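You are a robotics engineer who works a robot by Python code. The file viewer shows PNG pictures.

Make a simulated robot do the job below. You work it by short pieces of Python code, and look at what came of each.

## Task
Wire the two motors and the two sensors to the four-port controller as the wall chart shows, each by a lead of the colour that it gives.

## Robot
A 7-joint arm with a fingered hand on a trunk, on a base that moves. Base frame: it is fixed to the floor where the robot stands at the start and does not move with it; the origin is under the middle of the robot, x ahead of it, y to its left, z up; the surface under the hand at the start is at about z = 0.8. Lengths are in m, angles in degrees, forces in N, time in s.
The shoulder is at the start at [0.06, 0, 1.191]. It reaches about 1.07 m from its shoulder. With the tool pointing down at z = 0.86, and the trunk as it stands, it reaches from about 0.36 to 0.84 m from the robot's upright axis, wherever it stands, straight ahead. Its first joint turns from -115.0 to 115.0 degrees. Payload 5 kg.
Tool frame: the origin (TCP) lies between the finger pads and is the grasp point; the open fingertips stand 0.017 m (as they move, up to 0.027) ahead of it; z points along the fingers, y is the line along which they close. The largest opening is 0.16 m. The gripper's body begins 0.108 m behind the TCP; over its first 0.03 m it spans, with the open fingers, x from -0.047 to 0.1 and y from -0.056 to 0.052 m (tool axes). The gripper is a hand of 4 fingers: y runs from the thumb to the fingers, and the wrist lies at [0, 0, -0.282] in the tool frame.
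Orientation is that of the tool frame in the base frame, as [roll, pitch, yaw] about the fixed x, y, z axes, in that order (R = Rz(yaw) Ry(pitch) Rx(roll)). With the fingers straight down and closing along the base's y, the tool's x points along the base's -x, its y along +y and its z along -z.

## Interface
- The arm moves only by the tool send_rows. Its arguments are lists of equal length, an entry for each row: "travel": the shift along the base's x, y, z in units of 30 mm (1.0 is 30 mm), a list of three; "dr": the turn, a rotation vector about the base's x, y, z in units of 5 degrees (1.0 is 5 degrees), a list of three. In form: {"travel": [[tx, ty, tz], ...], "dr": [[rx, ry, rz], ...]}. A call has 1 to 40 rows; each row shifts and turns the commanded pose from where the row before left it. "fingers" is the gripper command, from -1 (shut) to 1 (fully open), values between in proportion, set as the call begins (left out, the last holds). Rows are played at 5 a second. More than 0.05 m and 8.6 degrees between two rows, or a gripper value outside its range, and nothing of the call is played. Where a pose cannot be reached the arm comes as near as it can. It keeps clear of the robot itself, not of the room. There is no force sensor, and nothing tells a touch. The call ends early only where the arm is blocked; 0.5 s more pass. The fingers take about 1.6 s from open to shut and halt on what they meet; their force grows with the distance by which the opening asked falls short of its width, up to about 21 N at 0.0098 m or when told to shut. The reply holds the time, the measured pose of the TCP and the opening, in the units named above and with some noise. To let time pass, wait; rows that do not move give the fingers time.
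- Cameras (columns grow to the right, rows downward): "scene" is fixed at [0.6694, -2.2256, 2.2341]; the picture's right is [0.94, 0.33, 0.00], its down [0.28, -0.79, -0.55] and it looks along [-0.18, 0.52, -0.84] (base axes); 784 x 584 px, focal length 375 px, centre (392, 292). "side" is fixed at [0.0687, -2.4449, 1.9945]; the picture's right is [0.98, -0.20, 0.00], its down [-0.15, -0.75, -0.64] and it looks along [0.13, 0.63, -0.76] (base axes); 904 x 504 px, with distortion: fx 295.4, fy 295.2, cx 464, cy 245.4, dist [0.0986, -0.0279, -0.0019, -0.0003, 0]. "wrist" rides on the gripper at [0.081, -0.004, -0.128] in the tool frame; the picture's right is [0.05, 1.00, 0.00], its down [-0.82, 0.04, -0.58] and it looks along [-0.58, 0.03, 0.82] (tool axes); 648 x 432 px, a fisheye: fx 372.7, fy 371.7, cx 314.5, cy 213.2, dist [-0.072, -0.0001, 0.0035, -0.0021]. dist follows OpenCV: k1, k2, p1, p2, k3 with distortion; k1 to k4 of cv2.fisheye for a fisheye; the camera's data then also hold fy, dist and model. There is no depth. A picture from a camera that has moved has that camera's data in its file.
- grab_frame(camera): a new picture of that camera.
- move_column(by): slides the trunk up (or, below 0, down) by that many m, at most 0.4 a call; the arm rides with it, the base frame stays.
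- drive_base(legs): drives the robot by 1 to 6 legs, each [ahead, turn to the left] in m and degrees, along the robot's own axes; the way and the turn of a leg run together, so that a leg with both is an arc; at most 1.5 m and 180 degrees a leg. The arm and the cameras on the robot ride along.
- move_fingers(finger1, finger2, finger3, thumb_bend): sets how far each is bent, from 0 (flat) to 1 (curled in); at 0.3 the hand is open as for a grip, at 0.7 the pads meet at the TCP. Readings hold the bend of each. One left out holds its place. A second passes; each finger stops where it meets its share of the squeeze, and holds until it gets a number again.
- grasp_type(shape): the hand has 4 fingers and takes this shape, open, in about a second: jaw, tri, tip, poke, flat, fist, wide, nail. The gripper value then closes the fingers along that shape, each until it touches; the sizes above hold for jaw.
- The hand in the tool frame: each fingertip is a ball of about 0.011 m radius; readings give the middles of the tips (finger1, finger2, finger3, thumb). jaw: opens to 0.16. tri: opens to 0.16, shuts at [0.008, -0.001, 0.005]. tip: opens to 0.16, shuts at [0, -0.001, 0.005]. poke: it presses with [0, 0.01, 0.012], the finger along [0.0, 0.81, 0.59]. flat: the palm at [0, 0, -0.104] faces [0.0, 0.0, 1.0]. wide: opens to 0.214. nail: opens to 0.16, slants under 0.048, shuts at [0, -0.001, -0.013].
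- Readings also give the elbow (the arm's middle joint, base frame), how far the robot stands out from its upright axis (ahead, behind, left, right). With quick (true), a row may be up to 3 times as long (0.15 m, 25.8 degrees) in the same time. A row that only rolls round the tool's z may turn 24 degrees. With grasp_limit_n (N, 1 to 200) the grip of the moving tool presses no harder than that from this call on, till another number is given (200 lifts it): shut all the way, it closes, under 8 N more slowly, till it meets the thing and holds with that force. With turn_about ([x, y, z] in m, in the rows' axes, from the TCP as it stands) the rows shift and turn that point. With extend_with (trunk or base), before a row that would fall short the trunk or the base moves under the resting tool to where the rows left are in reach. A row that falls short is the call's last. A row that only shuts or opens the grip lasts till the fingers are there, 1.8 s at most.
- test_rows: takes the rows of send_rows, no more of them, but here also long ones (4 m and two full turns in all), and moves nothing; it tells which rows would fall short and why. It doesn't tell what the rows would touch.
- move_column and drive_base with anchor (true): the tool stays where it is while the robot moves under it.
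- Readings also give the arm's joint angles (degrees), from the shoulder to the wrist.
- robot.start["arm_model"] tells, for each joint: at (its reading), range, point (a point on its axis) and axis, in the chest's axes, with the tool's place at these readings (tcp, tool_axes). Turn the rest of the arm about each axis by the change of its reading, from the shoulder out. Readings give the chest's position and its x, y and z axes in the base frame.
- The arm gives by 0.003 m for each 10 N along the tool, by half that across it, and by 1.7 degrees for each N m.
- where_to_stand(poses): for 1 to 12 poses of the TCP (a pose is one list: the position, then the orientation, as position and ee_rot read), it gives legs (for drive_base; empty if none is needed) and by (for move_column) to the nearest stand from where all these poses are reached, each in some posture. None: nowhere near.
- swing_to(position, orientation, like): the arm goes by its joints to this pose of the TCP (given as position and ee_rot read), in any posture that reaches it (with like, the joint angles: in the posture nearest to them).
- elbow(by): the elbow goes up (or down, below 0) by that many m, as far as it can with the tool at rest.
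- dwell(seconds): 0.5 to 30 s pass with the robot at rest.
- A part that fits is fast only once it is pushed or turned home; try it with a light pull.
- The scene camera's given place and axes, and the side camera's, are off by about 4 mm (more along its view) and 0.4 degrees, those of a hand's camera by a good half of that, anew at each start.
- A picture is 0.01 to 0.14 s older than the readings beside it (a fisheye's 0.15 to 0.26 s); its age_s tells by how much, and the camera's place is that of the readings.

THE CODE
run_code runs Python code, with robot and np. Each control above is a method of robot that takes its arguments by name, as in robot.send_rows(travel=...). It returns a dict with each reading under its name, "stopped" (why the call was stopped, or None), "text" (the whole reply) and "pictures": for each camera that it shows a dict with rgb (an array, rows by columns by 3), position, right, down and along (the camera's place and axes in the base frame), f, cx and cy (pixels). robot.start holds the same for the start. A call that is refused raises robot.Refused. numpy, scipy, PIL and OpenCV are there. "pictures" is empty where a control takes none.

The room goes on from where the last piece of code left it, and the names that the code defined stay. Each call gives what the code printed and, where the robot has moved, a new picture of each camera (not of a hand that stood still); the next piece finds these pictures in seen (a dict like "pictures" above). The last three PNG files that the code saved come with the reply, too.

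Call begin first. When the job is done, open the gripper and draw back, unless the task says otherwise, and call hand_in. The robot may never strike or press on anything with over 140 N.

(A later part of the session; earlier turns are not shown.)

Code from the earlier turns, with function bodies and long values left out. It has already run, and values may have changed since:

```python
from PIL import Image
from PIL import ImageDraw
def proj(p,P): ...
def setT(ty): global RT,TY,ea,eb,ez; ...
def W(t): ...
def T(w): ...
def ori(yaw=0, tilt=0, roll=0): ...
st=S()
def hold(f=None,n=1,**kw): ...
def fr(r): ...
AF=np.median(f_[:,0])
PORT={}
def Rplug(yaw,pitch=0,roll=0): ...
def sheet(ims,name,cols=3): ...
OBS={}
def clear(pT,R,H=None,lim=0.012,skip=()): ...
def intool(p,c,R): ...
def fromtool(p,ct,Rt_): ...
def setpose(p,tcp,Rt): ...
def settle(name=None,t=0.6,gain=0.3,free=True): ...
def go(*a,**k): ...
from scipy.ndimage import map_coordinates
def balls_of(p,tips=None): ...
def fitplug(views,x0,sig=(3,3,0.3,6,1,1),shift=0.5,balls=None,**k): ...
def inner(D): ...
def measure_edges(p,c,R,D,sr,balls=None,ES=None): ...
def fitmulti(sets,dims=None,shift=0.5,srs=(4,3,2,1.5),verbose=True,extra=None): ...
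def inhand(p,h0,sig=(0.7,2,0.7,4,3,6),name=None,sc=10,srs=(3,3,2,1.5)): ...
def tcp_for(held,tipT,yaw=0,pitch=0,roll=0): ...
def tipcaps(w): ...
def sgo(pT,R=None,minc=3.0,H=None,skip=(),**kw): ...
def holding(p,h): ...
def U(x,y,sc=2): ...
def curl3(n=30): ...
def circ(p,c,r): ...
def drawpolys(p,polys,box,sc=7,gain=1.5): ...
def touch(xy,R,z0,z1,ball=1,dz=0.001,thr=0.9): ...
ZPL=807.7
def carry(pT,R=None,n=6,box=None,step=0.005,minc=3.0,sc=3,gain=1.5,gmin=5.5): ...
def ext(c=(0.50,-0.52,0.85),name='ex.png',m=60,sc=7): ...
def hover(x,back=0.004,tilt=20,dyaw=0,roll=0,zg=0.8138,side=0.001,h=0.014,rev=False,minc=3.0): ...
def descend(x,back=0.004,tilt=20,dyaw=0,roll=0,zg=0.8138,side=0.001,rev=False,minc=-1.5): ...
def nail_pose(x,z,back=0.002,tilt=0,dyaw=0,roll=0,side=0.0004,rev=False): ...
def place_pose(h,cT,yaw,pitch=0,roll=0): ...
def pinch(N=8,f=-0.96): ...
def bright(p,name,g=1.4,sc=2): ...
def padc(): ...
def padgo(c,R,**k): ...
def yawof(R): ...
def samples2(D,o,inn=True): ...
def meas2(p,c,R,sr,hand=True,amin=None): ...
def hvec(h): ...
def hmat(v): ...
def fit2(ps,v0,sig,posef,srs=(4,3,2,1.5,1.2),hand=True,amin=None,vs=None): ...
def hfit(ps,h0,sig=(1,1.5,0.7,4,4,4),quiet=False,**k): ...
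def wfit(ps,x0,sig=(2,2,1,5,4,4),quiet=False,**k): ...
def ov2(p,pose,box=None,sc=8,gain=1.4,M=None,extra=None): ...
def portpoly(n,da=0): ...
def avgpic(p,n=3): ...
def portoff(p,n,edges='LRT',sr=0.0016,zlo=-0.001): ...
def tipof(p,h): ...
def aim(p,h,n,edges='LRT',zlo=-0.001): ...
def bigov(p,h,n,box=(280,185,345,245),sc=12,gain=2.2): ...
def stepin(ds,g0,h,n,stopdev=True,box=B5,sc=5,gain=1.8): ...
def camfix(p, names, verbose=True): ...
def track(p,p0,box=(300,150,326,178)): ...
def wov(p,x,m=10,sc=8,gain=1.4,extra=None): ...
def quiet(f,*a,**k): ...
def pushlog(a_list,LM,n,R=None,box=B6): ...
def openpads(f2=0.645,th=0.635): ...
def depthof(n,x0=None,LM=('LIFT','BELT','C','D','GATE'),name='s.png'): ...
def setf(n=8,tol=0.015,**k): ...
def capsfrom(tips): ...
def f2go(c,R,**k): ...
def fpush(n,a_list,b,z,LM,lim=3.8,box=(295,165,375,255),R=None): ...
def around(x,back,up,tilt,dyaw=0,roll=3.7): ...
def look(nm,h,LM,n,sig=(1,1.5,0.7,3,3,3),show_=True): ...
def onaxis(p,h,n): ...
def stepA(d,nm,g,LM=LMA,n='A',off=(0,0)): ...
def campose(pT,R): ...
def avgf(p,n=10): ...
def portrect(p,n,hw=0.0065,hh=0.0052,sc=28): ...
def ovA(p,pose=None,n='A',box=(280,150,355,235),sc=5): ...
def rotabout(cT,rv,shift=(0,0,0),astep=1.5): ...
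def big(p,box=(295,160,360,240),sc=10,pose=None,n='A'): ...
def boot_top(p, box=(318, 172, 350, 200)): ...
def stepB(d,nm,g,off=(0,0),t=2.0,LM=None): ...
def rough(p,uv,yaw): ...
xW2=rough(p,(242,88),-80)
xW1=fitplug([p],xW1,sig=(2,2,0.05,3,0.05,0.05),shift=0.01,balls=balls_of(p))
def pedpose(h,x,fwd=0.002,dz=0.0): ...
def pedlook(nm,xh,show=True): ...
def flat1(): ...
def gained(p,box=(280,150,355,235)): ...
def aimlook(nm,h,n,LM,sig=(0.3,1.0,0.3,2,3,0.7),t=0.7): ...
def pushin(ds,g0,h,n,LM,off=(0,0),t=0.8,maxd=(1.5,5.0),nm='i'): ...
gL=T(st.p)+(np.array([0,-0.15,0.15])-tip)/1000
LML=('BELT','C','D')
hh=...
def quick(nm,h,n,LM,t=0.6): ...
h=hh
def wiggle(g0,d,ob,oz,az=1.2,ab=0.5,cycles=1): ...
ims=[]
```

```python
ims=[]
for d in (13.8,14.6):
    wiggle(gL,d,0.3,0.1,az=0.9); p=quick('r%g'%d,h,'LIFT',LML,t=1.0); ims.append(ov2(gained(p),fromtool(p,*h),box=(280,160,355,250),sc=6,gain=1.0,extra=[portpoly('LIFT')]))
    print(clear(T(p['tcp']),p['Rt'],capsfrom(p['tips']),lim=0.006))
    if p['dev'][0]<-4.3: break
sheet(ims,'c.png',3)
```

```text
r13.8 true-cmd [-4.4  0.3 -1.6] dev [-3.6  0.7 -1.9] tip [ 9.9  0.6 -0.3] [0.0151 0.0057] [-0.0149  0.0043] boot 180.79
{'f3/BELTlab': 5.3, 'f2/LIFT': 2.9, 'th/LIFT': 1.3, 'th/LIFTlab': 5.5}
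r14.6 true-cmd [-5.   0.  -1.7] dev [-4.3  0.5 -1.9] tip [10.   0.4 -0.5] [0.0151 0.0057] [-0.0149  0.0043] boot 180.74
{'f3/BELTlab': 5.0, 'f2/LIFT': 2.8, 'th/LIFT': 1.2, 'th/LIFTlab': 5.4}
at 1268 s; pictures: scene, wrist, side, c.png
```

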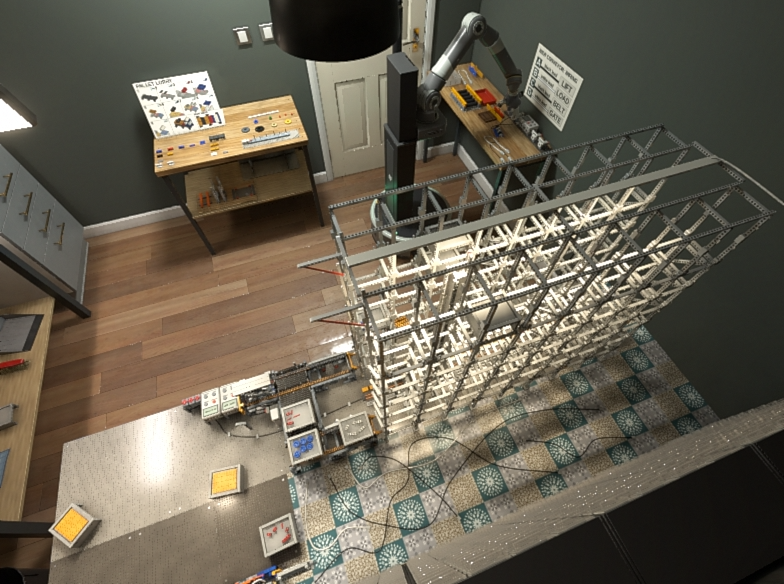

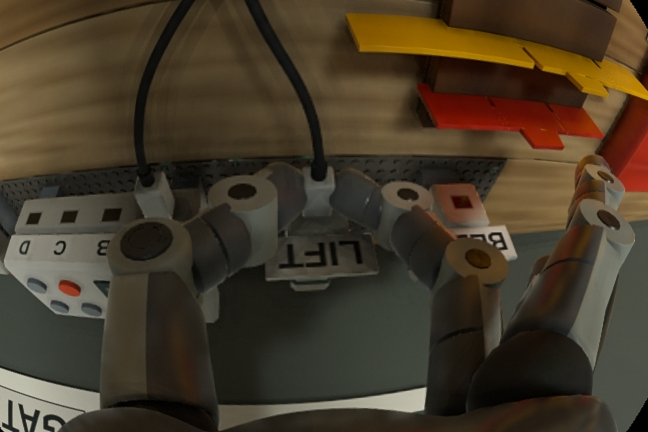

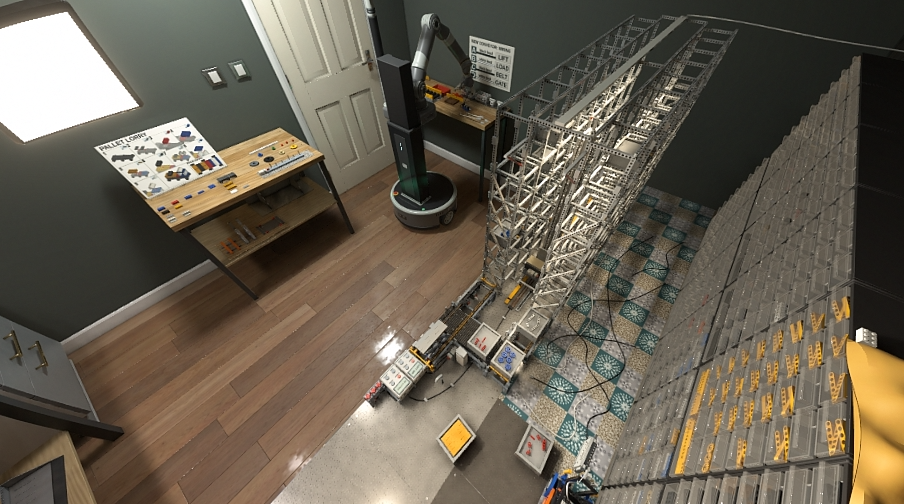

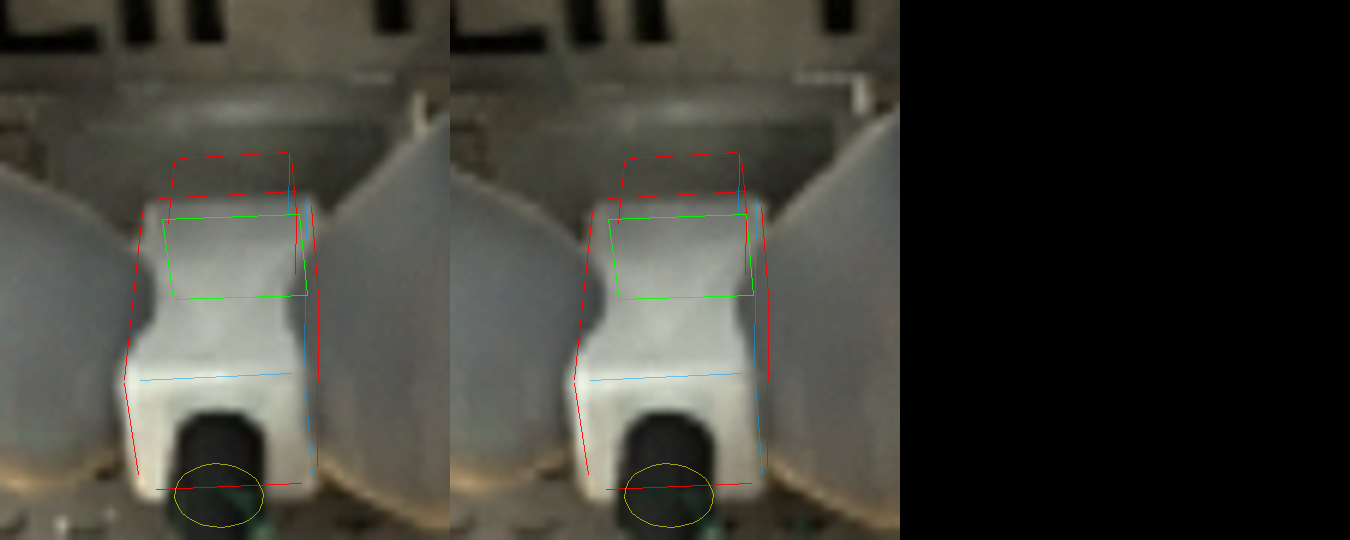

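```python
go(gL+[0.0098,0.0003,0.0003],step=0.001); r=openpads(); fr(r)
go(T(st.p)+[-0.004,0,0.004],step=0.004)
def depth2(ns,b,LM,name='s.png',z=0.885):
    sgo([0.575,b,z],ori(0,14,3),step=0.012,minc=2); pa=avgpic(quiet(settle,'da'),2); camfix(pa,LM)
    sgo([0.595,b,z+0.012],ori(0,-12,3),step=0.012,minc=3); pb=avgpic(quiet(settle,'db'),2); camfix(pb,LM)
    ims=[]; out={}
    for n in ns:
        qs=[]
        for p in (pa,pb):
            u=proj(p,W(PORT[n]-[0.011,0,0])); qs.append(gained(p,(int(u[0]-25),int(u[1]-25),int(u[0]+25),int(u[1]+25))))
        best=None
        for a0 in (591,593.5,595.5,597):
            x=wfit(qs,[a0,PORT[n][1]*1000,PORT[n][2]*1000,0,0,0],sig=(3,0.5,0.25,3,2,1),amin=AF-0.001,quiet=True)
            sc=sum(np.sum(M[3]*np.exp(-(np.sum(proj(q,M[0]@Rplug(*x[3:]).T+W(x[:3]/1000))*M[1],1)-M[2])**2/0.5)) for q,M in zip(qs,fit2.Ms) if len(M[0]))
            if best is None or sc>best[0]: best=(sc,x)
        x=best[1]; out[n]=x; print(n,np.round(x,2),'depth',round(x[0]+18.95-AF*1000,2))
        ims+=[wov(q,x,gain=1.0,sc=7,extra=[portpoly(n)]) for q in qs]
    sheet(ims,name,4); return out
sgo(T(st.p)+[-0.004,0,0.02],step=0.008,minc=1)
X=depth2(['LIFT'],PORT['LIFT'][1],('BELT','B','C','D','GATE'))
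```

```text
w 0.142 bend [0.0, 0.64, 0.0, 0.63] tips [[0.03, 0.1255, -0.0172], [0.0005, 0.0229, 0.0072], [-0.03, 0.1262, -0.0159], [0.0003, -0.0263, 0.0035]] None
clear {'f2/LIFT': 7.9, 'th/LIFTlab': 7.3}
   cam shift [-0.57 -0.89 -0.7 ] true-cmd [-0.79 -0.98 -0.9 ] res 0.23
clear {'arm/wall': -5.4, 'th/LIFTlab': 7.7}
Traceback (most recent call last):
  File "code188", line 20, in <module>
    X=depth2(['LIFT'],PORT['LIFT'][1],('BELT','B','C','D','GATE'))
  File "code188", line 5, in depth2
    sgo([0.595,b,z+0.012],ori(0,-12,3),step=0.012,minc=3); pb=avgpic(quiet(settle,'db'),2); camfix(pb,LM)
    ~~~^^^^^^^^^^^^^^^^^^^^^^^^^^^^^^^^^^^^^^^^^^^^^^^^^^
  File "code45", line 18, in sgo
    if c and min(c.values())<minc: raise RuntimeError('too close')
                                   ^^^^^^^^^^^^^^^^^^^^^^^^^^^^^^^
RuntimeError: too close
at 1273 s; pictures: scene, wrist, side
```

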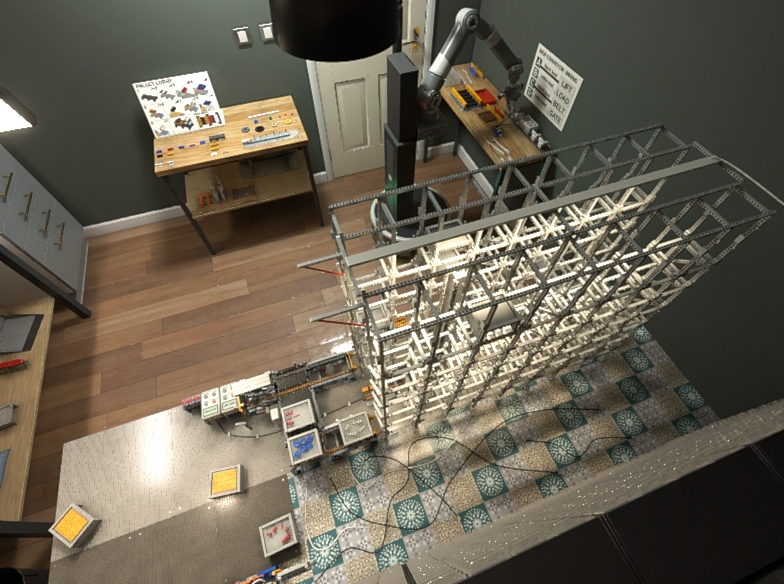

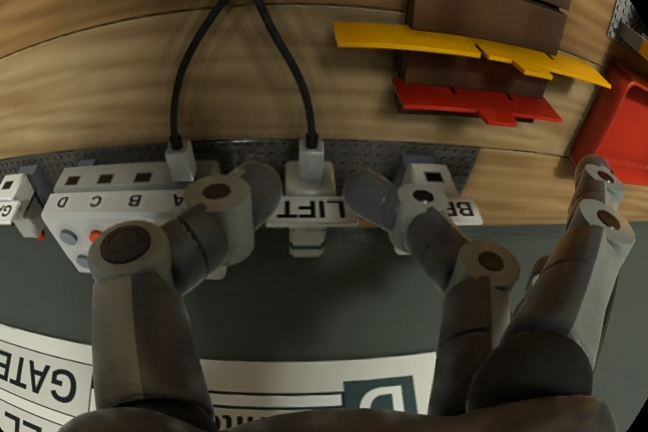

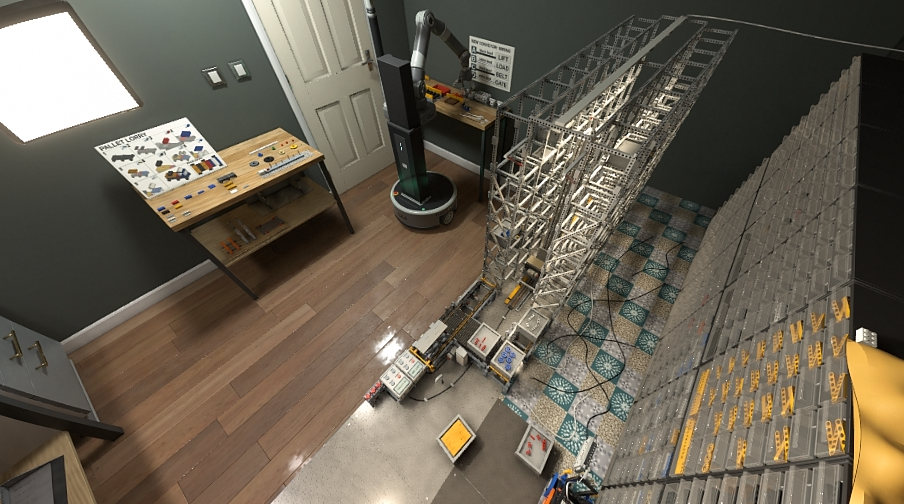

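```python
def sideview(ns,name='s.png',a=0.599,z=0.90,db=-0.035):
    if abs(yawof(st.R)-90)>5:
        sgo([0.55,T(st.p)[1],0.94],step=0.02,minc=3); sgo([0.56,PORT[ns[0]][1]+db,0.94],ori(90,0,0),step=0.02,astep=7,minc=5)
    ims=[]
    for n in ns:
        sgo([a,PORT[n][1]+db,z],ori(90,0,0),step=0.02,minc=4); p=avgpic(quiet(settle,'sv'+n),4)
        # picture rectified on the plane of the plug's top: a to the right, b upward
        sc=16; aa=np.arange(0.575,0.615,0.001/sc); bb=PORT[n][1]+np.arange(0.014,-0.014,-0.001/sc); zt=PORT[n][2]+0.0055
        P=np.stack([aa[None]+0*bb[:,None],bb[:,None]+0*aa[None],zt+0*aa[None]+0*bb[:,None]],-1); uv=proj(p,P@RT.T)
        I=np.stack([map_coordinates(p['rgb'][...,k].astype(float),[uv[...,1],uv[...,0]],order=3) for k in range(3)],-1); I=(I/np.percentile(I,99)).clip(0,1)**0.8*255
        im=Image.fromarray(I.astype(np.uint8)); d=ImageDraw.Draw(im)
        for av in (AF,AF-0.0217): x=(av-0.575)*1000*sc; d.line([(x,0),(x,40)],fill=(0,255,0)); d.line([(x,im.height-40),(x,im.height)],fill=(0,255,0))
        d.text((4,4),n,fill=(255,255,0),font_size=22); ims.append(im)
    sheet(ims,name,min(3,len(ims)))
sideview(['LIFT','A'])
```

```text
at 1281 s; pictures: scene, wrist, side, s.png
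```

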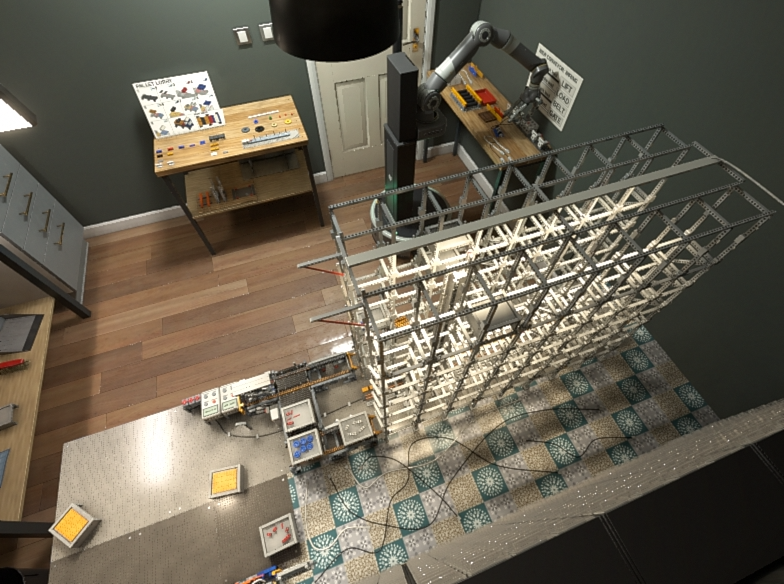

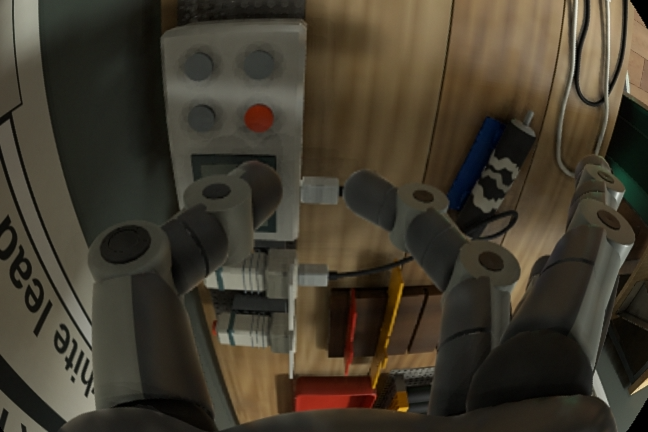

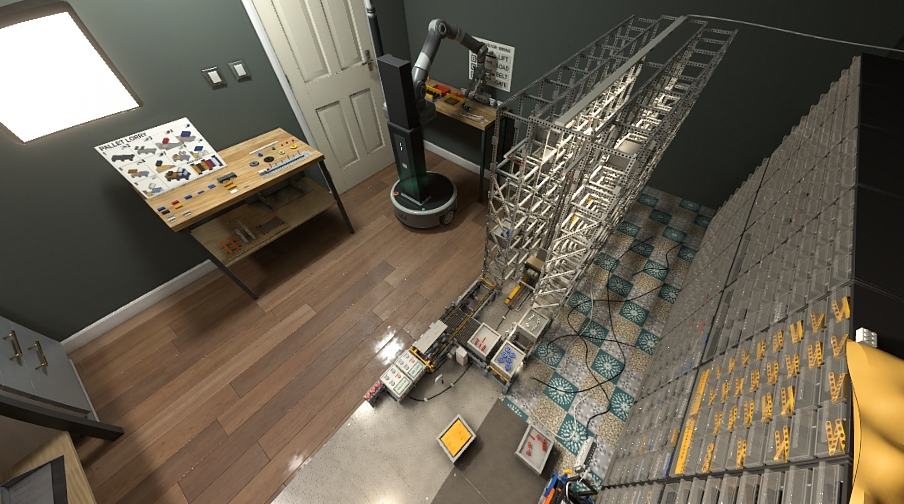

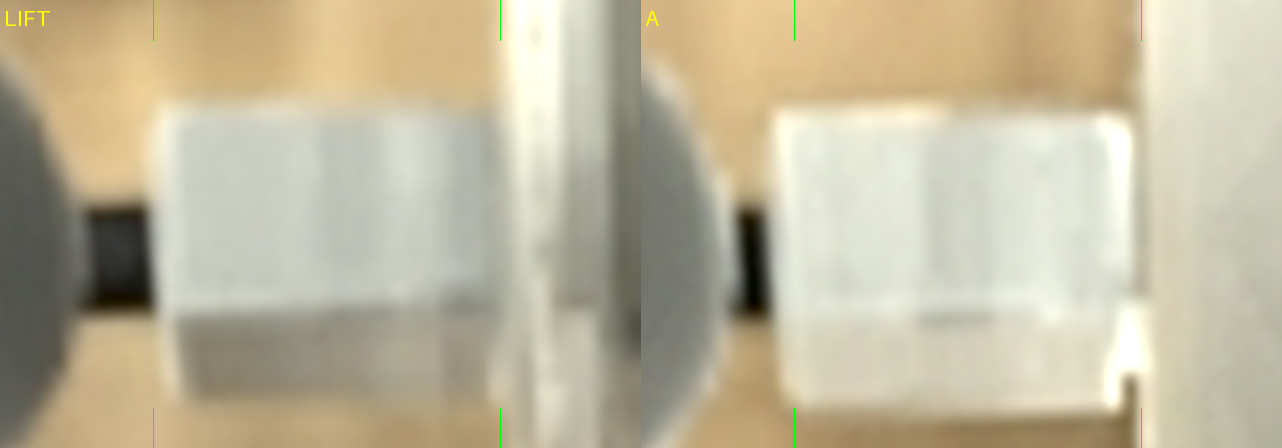

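```python
sgo([0.56,-0.38,0.94],step=0.02,minc=3); sgo([0.56,-0.37,0.94],ori(0,18,7),step=0.02,astep=7,minc=5)
xs=np.array([594.3,PORT['A'][1]*1000,PORT['A'][2]*1000,0,0,0])
c,Rh=around(xs,0.007,0.0,18,roll=7)
gq=c-T(Rh@np.array([0,0,0.005]))
print('flat',clear(gq+[0.003,0,0],Rh,capsfrom(st.last['fingertips'])))
```

```text
flat {'f2/ctrl': 4.7, 'th/ctrl': 3.4, 'f3/BELTlab': -6.3, 'f3/BELTbody': 6.3, 'f2/LIFTlab': 11.6, 'f3/LIFTlab': 8.1}
at 1285 s; pictures: scene, wrist, side
```

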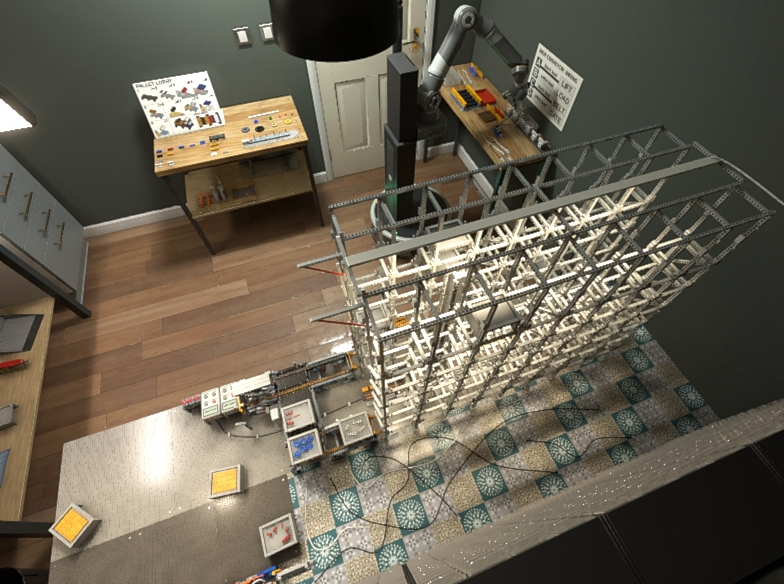

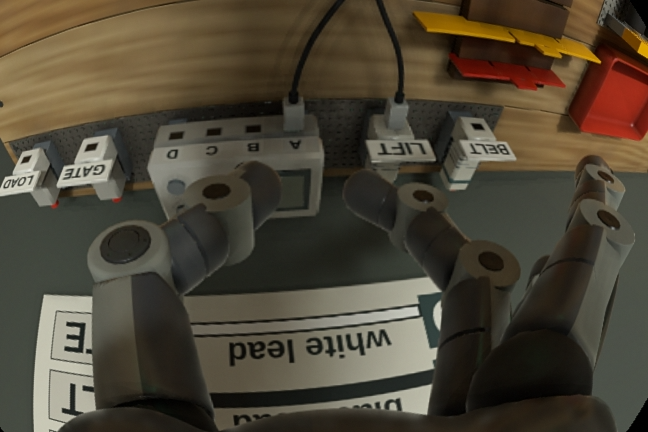

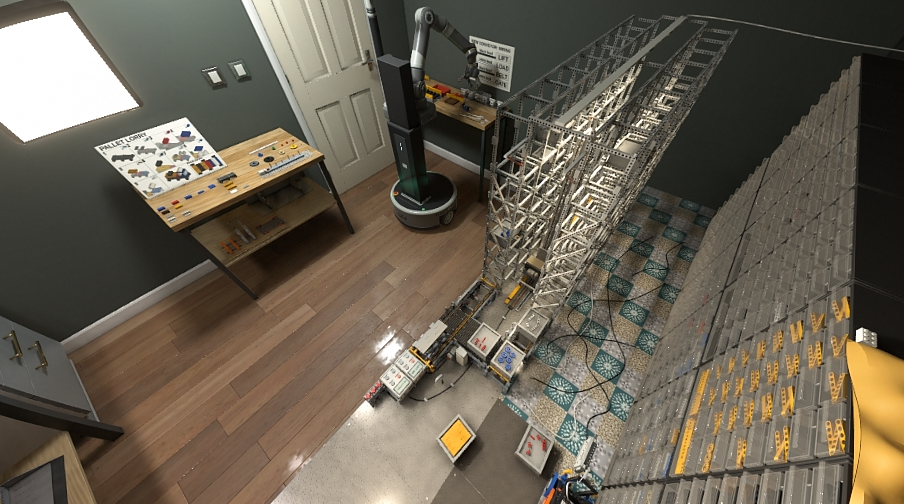

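```python
curl3()
def regrip(n,a,LM,back=0.007,up=0.0005,tilt=18,roll=7,side=-0.002,dyaw=0,minc=2):
    xs=np.array([a,PORT[n][1]*1000,PORT[n][2]*1000,0,0,0]); c,Rh=around(xs,back,up,tilt,roll=roll,dyaw=dyaw); c=c+[0,side-0.0005,0]
    padgo(c+[-0.004,0,0.025],Rh,step=0.015,astep=4,minc=minc); padgo(c,Rh,step=0.006,minc=minc)
    for k in range(2):
        p0=avgpic(quiet(settle,'q0',gain=0),2); camfix(p0,LM,False); e=c-T(p0['tcp']+p0['Rt']@np.array([0,0,0.005])); print('err',np.round(e*1000,2),'true-cmd',np.round(T(p0['tcp']-st.p)*1000,2),'dev',np.round(p0['dev'],1))
        if np.abs(e).max()<0.0005: break
        go(T(st.p)+np.clip(e,-0.002,0.002),step=0.002)
    return p0
def close2():
    r=robot.move_fingers(finger2=0.78,thumb_bend=0.78); st.last=r; fr(r)
def homeov(p,n,sc=5,box=(280,150,355,240),a=0.59545): return ov2(gained(p),(W(np.r_[a,PORT[n][1:]]),Rplug(0)),box=box,sc=sc,gain=1.0,extra=[portpoly(n)])
LMA=('GATE','BELT','D')
p0=regrip('A',594.3,LMA); close2()
p=avgpic(quiet(settle,'q2',gain=0,t=1.0),2); camfix(p,LMA); gA=T(st.p).copy(); hA=intool(p,W(np.r_[0.5943,PORT['A'][1:]]),Rplug(0))
sheet([homeov(p0,'A'),homeov(p,'A')],'a.png',2)
```

```text
w 0.142 bend [0.0, 0.64, 0.99, 0.63] tips [[0.03, 0.1255, -0.0172], [0.0005, 0.0229, 0.0072], [-0.0301, -0.0259, -0.0513], [0.0003, -0.0263, 0.0035]] None
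clear {'th/ctrl': 6.4, 'f2/ctrl': 7.3}
err [ 1.37 -0.58  0.21] true-cmd [-1.36  0.57 -0.21] dev [-0.3  1.2 -0.7]
err [ 0.19 -0.36  0.4 ] true-cmd [-1.54  0.92 -0.6 ] dev [-1.6  0.9 -0.9]
w 0.1275 bend [0.0, 0.66, 1.0, 0.68] tips [[0.03, 0.1255, -0.0172], [-0.0002, 0.0186, 0.0051], [-0.0293, -0.0247, -0.053], [0.0001, -0.0112, 0.0015]] None
   cam shift [-0.72 -0.55 -0.48] true-cmd [-1.53 -0.38 -0.81] res 0.2
at 1300 s; pictures: scene, wrist, side, a.png
```

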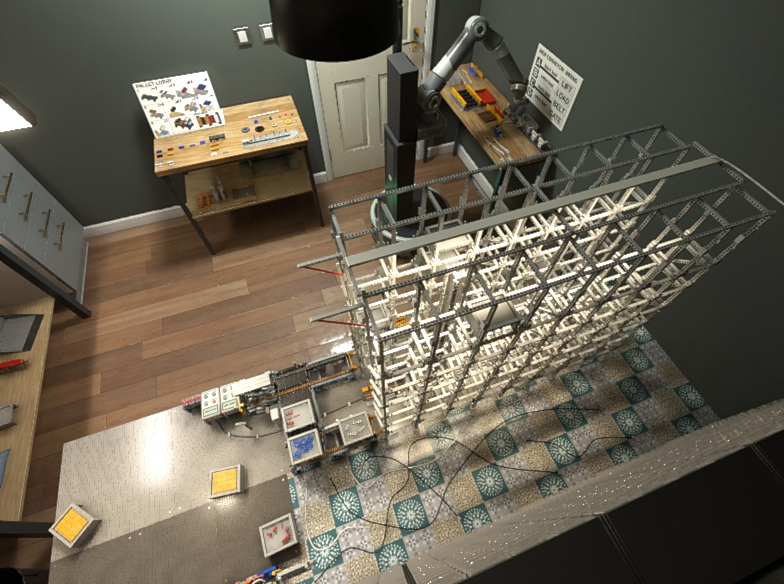

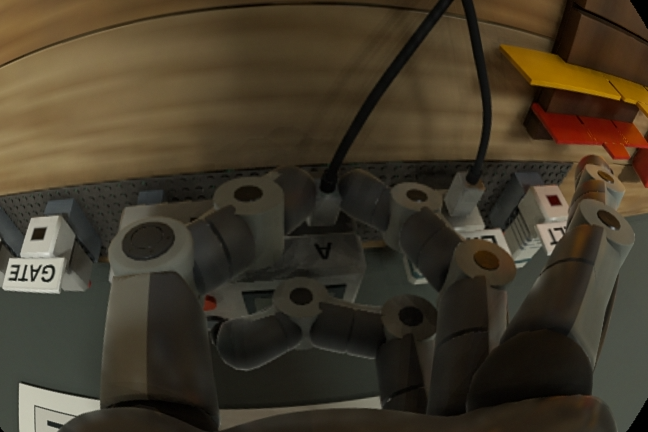

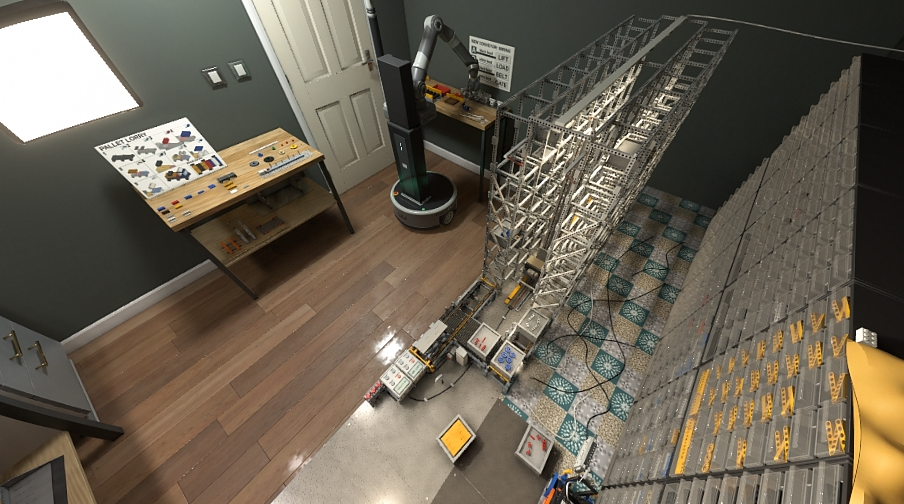

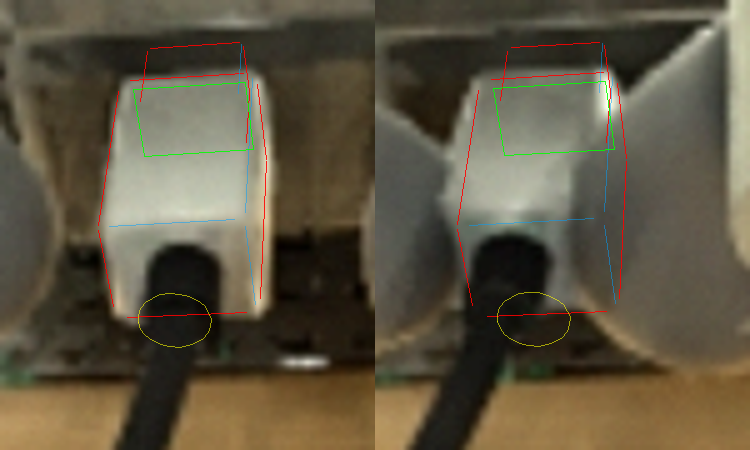

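```python
ims=[]
go(gA+[0,-0.0035,-0.0003],step=0.001); p=quick('a0',hA,'A',LMA); ims.append(homeov(p,'A'))
for d in (2.0,3.2,4.4):
    wiggle(gA,d,-3.5,-0.3,az=0.9); p=quick('a%g'%d,hA,'A',LMA,t=0.8); ims.append(homeov(p,'A'))
sheet(ims,'b.png',4)
```

```text
a0 true-cmd [-1.5  0.5 -1. ] dev [-0.7  0.9 -1.1] tip [ 7.  -2.6 -0.5] [0.02   0.0047] [-0.0099  0.0017] boot 192.63
a2 true-cmd [-2.5  0.1 -0.8] dev [-2.9 -0.1 -0.3] tip [ 8.  -2.9 -0.4] [0.02   0.0047] [-0.0099  0.0017] boot 190.46
a3.2 true-cmd [-1.5 -1.7 -2.1] dev [-3.1 -0.5 -1. ] tip [10.2 -4.7 -1.6] [0.02   0.0047] [-0.0099  0.0017] boot 190.47
a4.4 true-cmd [-1.6  0.  -0.8] dev [-3.2  0.1 -1.6] tip [11.3 -3.  -0.3] [0.0208 0.0048] [-0.0099  0.0017] boot 190.42
at 1311 s; pictures: scene, wrist, side, b.png
```

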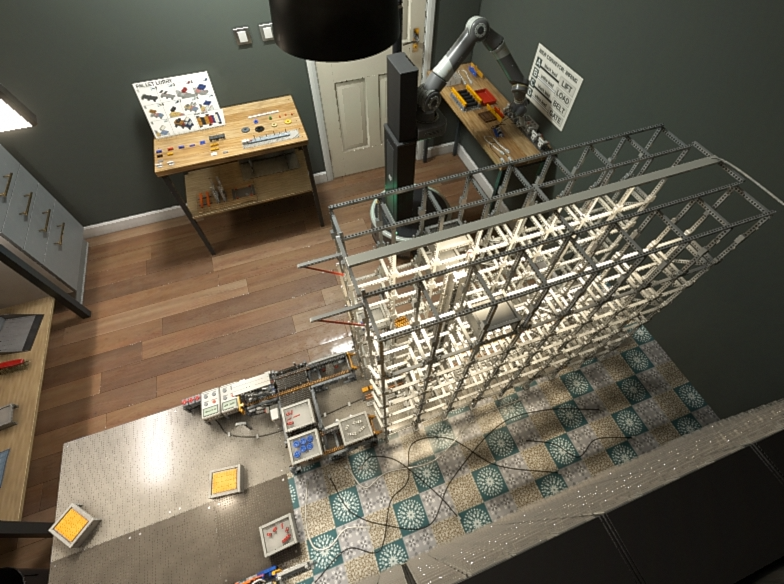

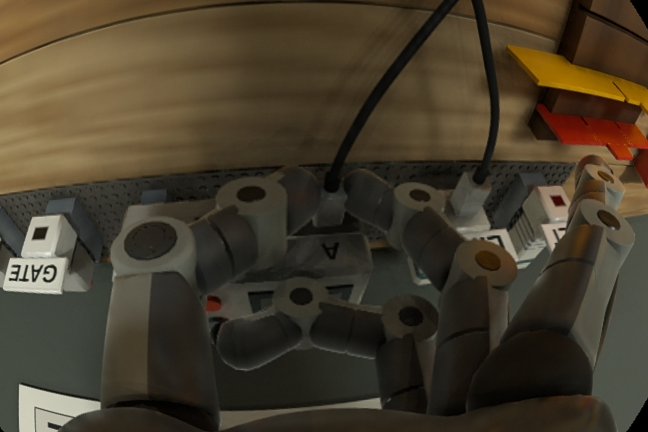

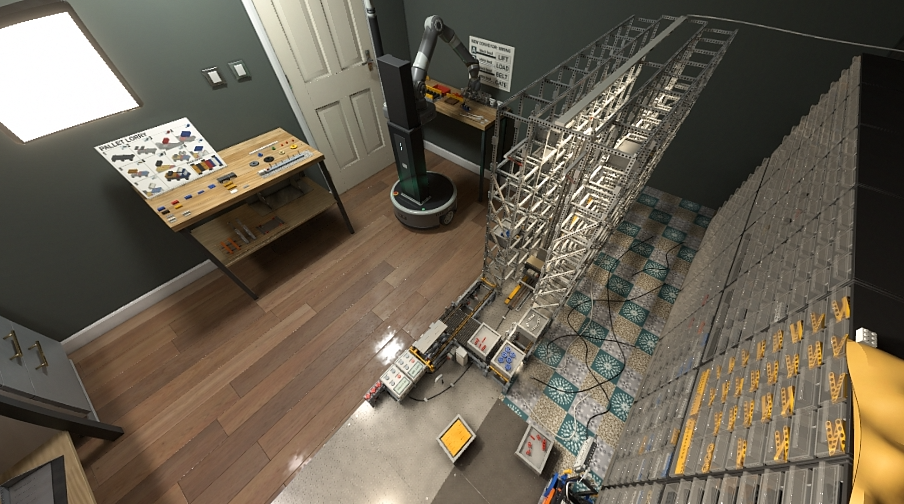

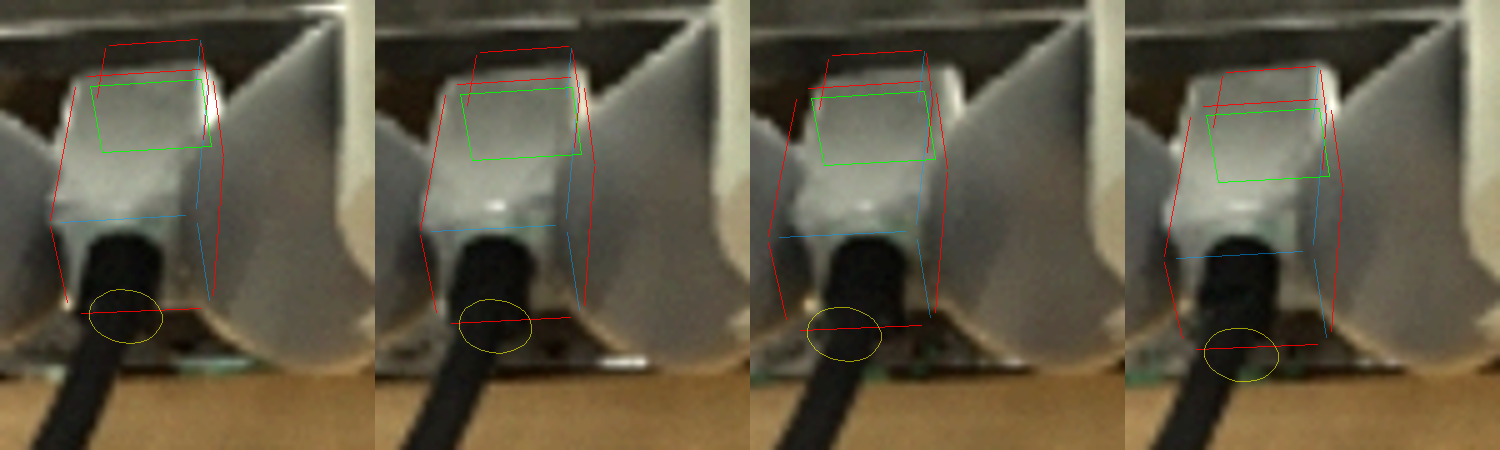

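```python
def camfix(p,names,verbose=True):
    rows=[]; used=[]
    setpose(p,p.get('meas',p['tcp']),p['Rt']); q=p
    for n in names:
        c=W(PORT[n]); u=proj(p,c)
        if not (15<u[0]<633 and 15<u[1]<417): continue
        o=portoff(q,n,'LRTB',sr=0.002,zlo=-0.003); d=T(c-p['position'])
        if not min(v[1] for v in o.values())>=18: continue
        if abs(o['L'][0]-o['R'][0])>0.7 or abs(o['T'][0]-o['B'][0])>0.8: continue
        used.append(n); rows.append(([-d[1]/d[0],1,0],np.mean([o['L'][0],o['R'][0]]))); rows.append(([-d[2]/d[0],0,1],np.mean([o['T'][0],o['B'][0]])))
    w=0.15/0.55; A=np.array([r[0] for r in rows]+list(np.eye(3)*w)); b=np.array([r[1] for r in rows]+[0,0,0]); s=np.linalg.lstsq(A,b,rcond=None)[0]
    setpose(p,p['tcp']-W(s/1000),p['Rt']); camfix.used=used
    if verbose: print('   cam shift',np.round(-s,2),'true-cmd',np.round(T(p['tcp']-st.p)*1000,2),used)
    return s
def quick(nm,h,n,LM,t=0.6):
    p=avgpic(quiet(settle,nm,gain=0,t=t),1); camfix(p,LM,False); tip=(tipof(p,h)-PORT[n])*1000; p['give']=T(p['tcp']-st.p)*1000; p['tip']=tip
    print(nm,'true-cmd',np.round(p['give'],1),'dev',np.round(p['dev'],1),'tip',np.round(tip,1),p['tips'][1][1:],p['tips'][3][1:],camfix.used); return p
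ims=[]
for d in (5.4,6.4,7.3,8.2):
    wiggle(gA,d,-3.5,0.0,az=0.9); p=quick('a%g'%d,hA,'A',LMA,t=0.8); ims.append(homeov(p,'A'))
    if p['give'][0]<-5.0: break
sheet(ims,'c.png',4); print(clear(T(p['tcp']),p['Rt'],capsfrom(p['tips']),lim=0.006))
```

```text
a5.4 true-cmd [-5.1  0.2 -1.3] dev [-4.9  0.4 -2.2] tip [ 8.7 -2.9 -0.6] [0.0208 0.0048] [-0.0099  0.0017] ['GATE', 'BELT']
{'th/ctrl': 5.3}
at 1313 s; pictures: scene, wrist, side, c.png
```

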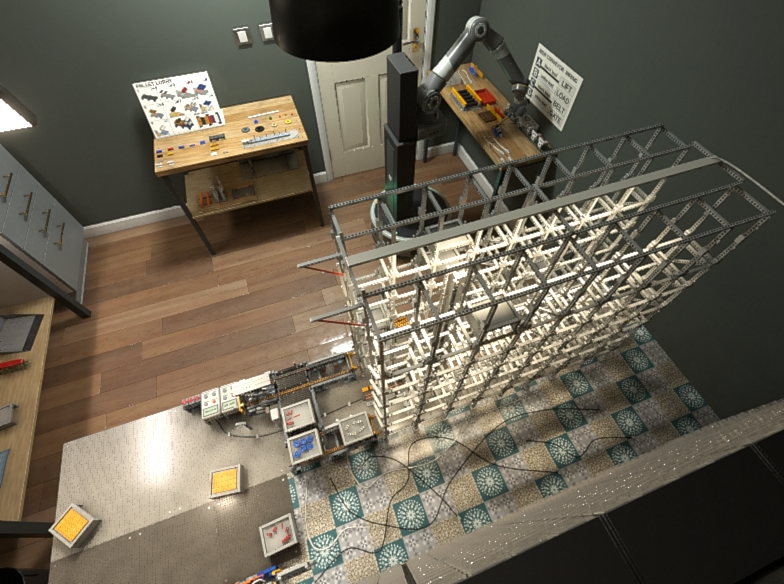

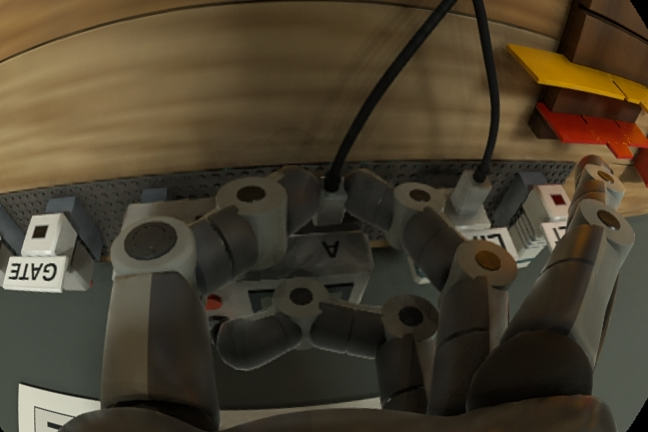

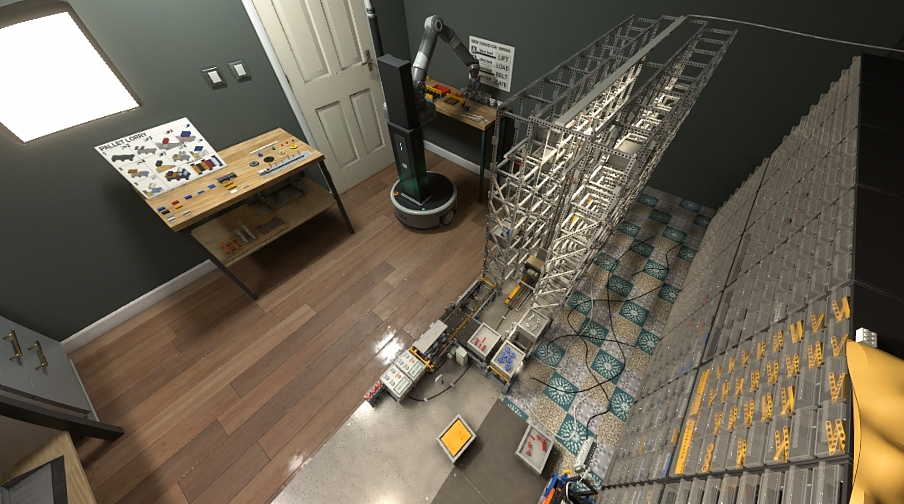

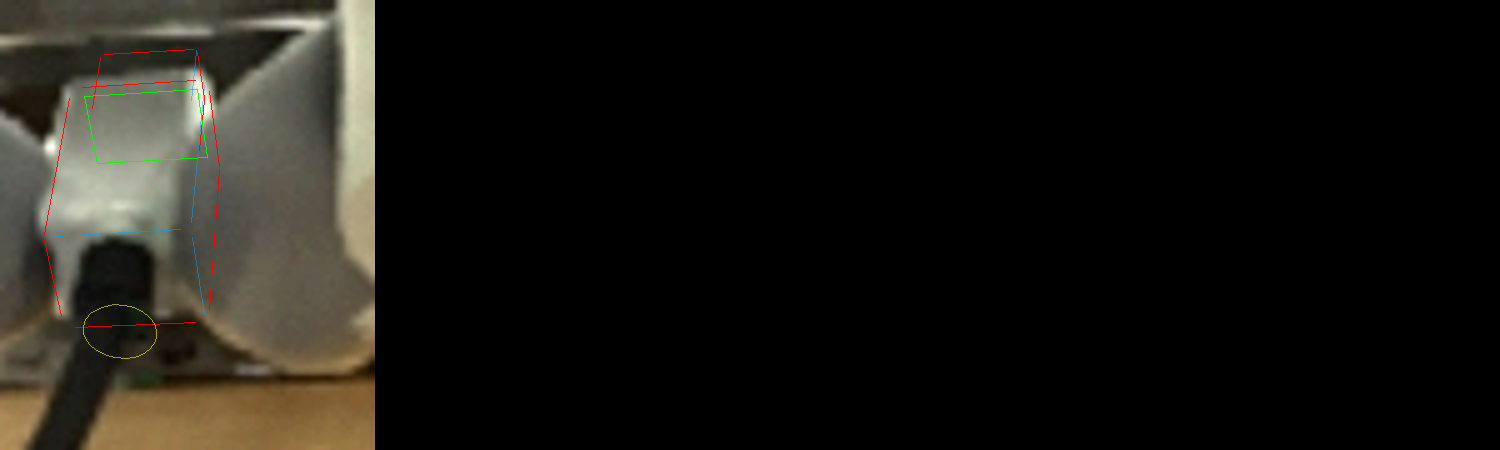

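```python
wiggle(gA,6.0,-3.8,-0.2,az=1.2); p=quick('a6',hA,'A',LMA,t=1.0)
go(gA+[0.0022,-0.0038,-0.0003],step=0.001); p=quick('a2',hA,'A',LMA); r=openpads(); fr(r)
go(T(st.p)+[-0.003,0.004,0.004],step=0.004); sgo(T(st.p)+[-0.004,0,0.03],step=0.01,minc=1)
sideview(['A'],'a.png')
```

```text
a6 true-cmd [-5.3  0.  -1.6] dev [-4.9  1.  -2.7] tip [ 9.2 -3.3 -1.1] [0.0204 0.0064] [-0.0099  0.0017] ['GATE', 'BELT']
a2 true-cmd [-2. -0. -1.] dev [-1.5  0.1 -1.2] tip [ 8.7 -3.4 -0.5] [0.0204 0.0064] [-0.0099  0.0017] ['GATE', 'BELT']
w 0.1418 bend [0.0, 0.64, 1.0, 0.63] tips [[0.03, 0.1255, -0.0172], [-0.0001, 0.0218, 0.0069], [-0.0293, -0.0247, -0.053], [-0.001, -0.0257, 0.0039]] None
clear {'f2/ctrl': 6.8, 'th/ctrl': 5.8}
at 1328 s; pictures: scene, wrist, side, a.png
```

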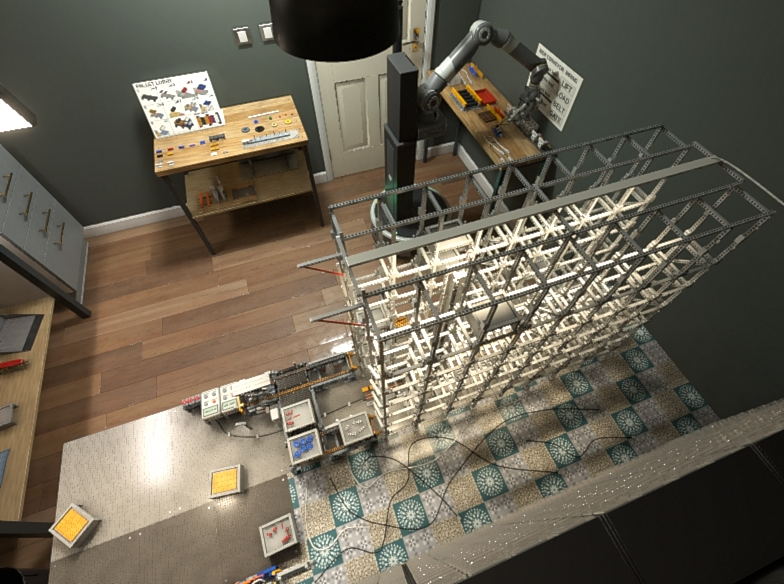

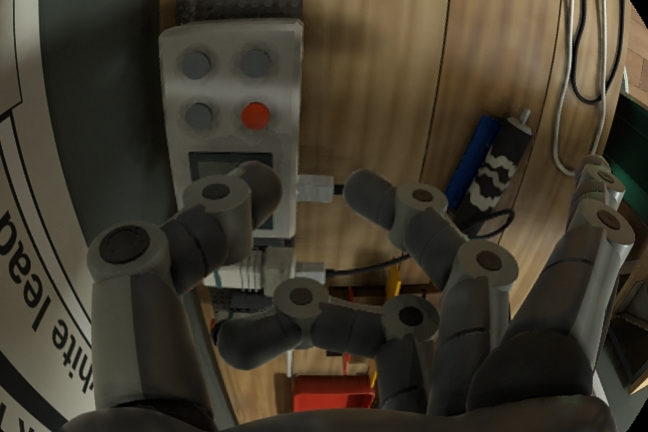

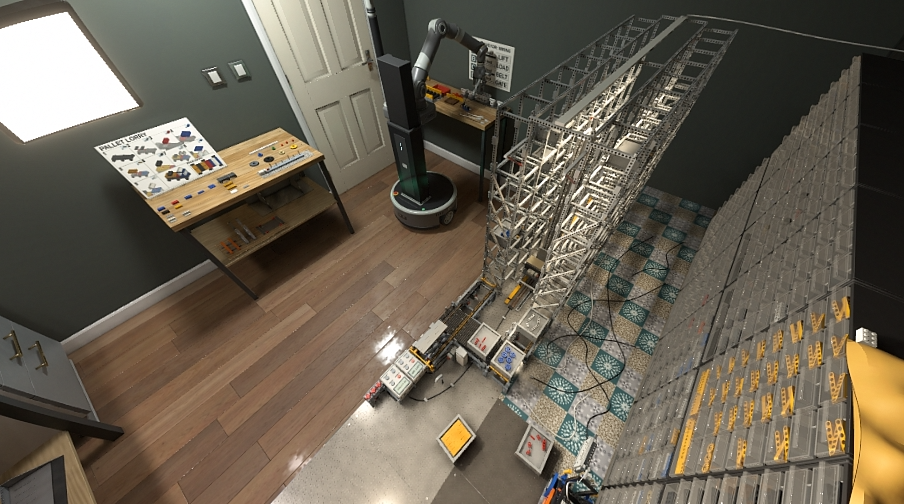

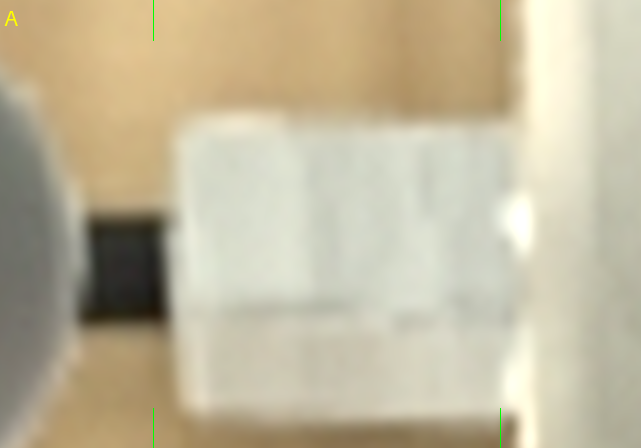

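```python
def addplug(n):
    OBS['pl'+n]=(np.r_[0.5955,PORT[n][1:]],np.array([0.0109,0.0065,0.0055]),np.eye(3)); OBS['bt'+n]=(np.r_[0.5816,PORT[n][1:]],np.array([0.003,0.003,0.003]),np.eye(3))
addplug('A'); addplug('LIFT')
sgo([0.55,-0.42,0.95],step=0.02,minc=3); sgo([0.47,-0.48,0.96],ori(0,0,0),step=0.03,astep=8,minc=5)
r=robot.grasp_type(shape='tip'); st.last=r; r=hold(-0.62,4,grasp_limit_n=7); fr(r)
sgo([0.42,-0.535,0.925],ori(-80,0,0),step=0.03,astep=8,minc=5)
p=avgpic(settle('b0'),2); bright(p,'a.png',g=1.1)
def refit(p,x,s=2): return fitplug([p],[x[0],x[1],ZPL,x[3],0,0],sig=(s,s,0.05,5,0.05,0.05),shift=0.01,balls=balls_of(p))
xW1=refit(p,xW1); xW2=refit(p,xW2)
```

```text
w 0.0289 bend [0.02, 0.63, 0.02, 0.63] tips [[0.0292, 0.1231, -0.0131], [-0.0004, 0.0252, 0.0065], [-0.0305, 0.1244, -0.0153], [-0.0005, -0.0275, 0.0041]] None
b0 T [ 0.4191 -0.5349  0.9246] dev [-1.8  0.3 -0.9] rot [ 0.2 -0.1  0.1] f2 [-0.0004, 0.0252, 0.0065] th [0.0, -0.0274, 0.0047] J [-20, 34, -61, 111, -125, -66, 131]
fit [ 421.91 -559.24  807.7   -80.71    0.     -0.  ] sd [0.06 0.2  0.05 0.33 0.05 0.05] n 31 med 0.2
fit [ 384.71 -560.99  807.7   -77.23    0.     -0.  ] sd [0.09 0.2  0.05 0.5  0.05 0.05] n 17 med 0.36
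at 1339 s; pictures: scene, wrist, side, a.png
```

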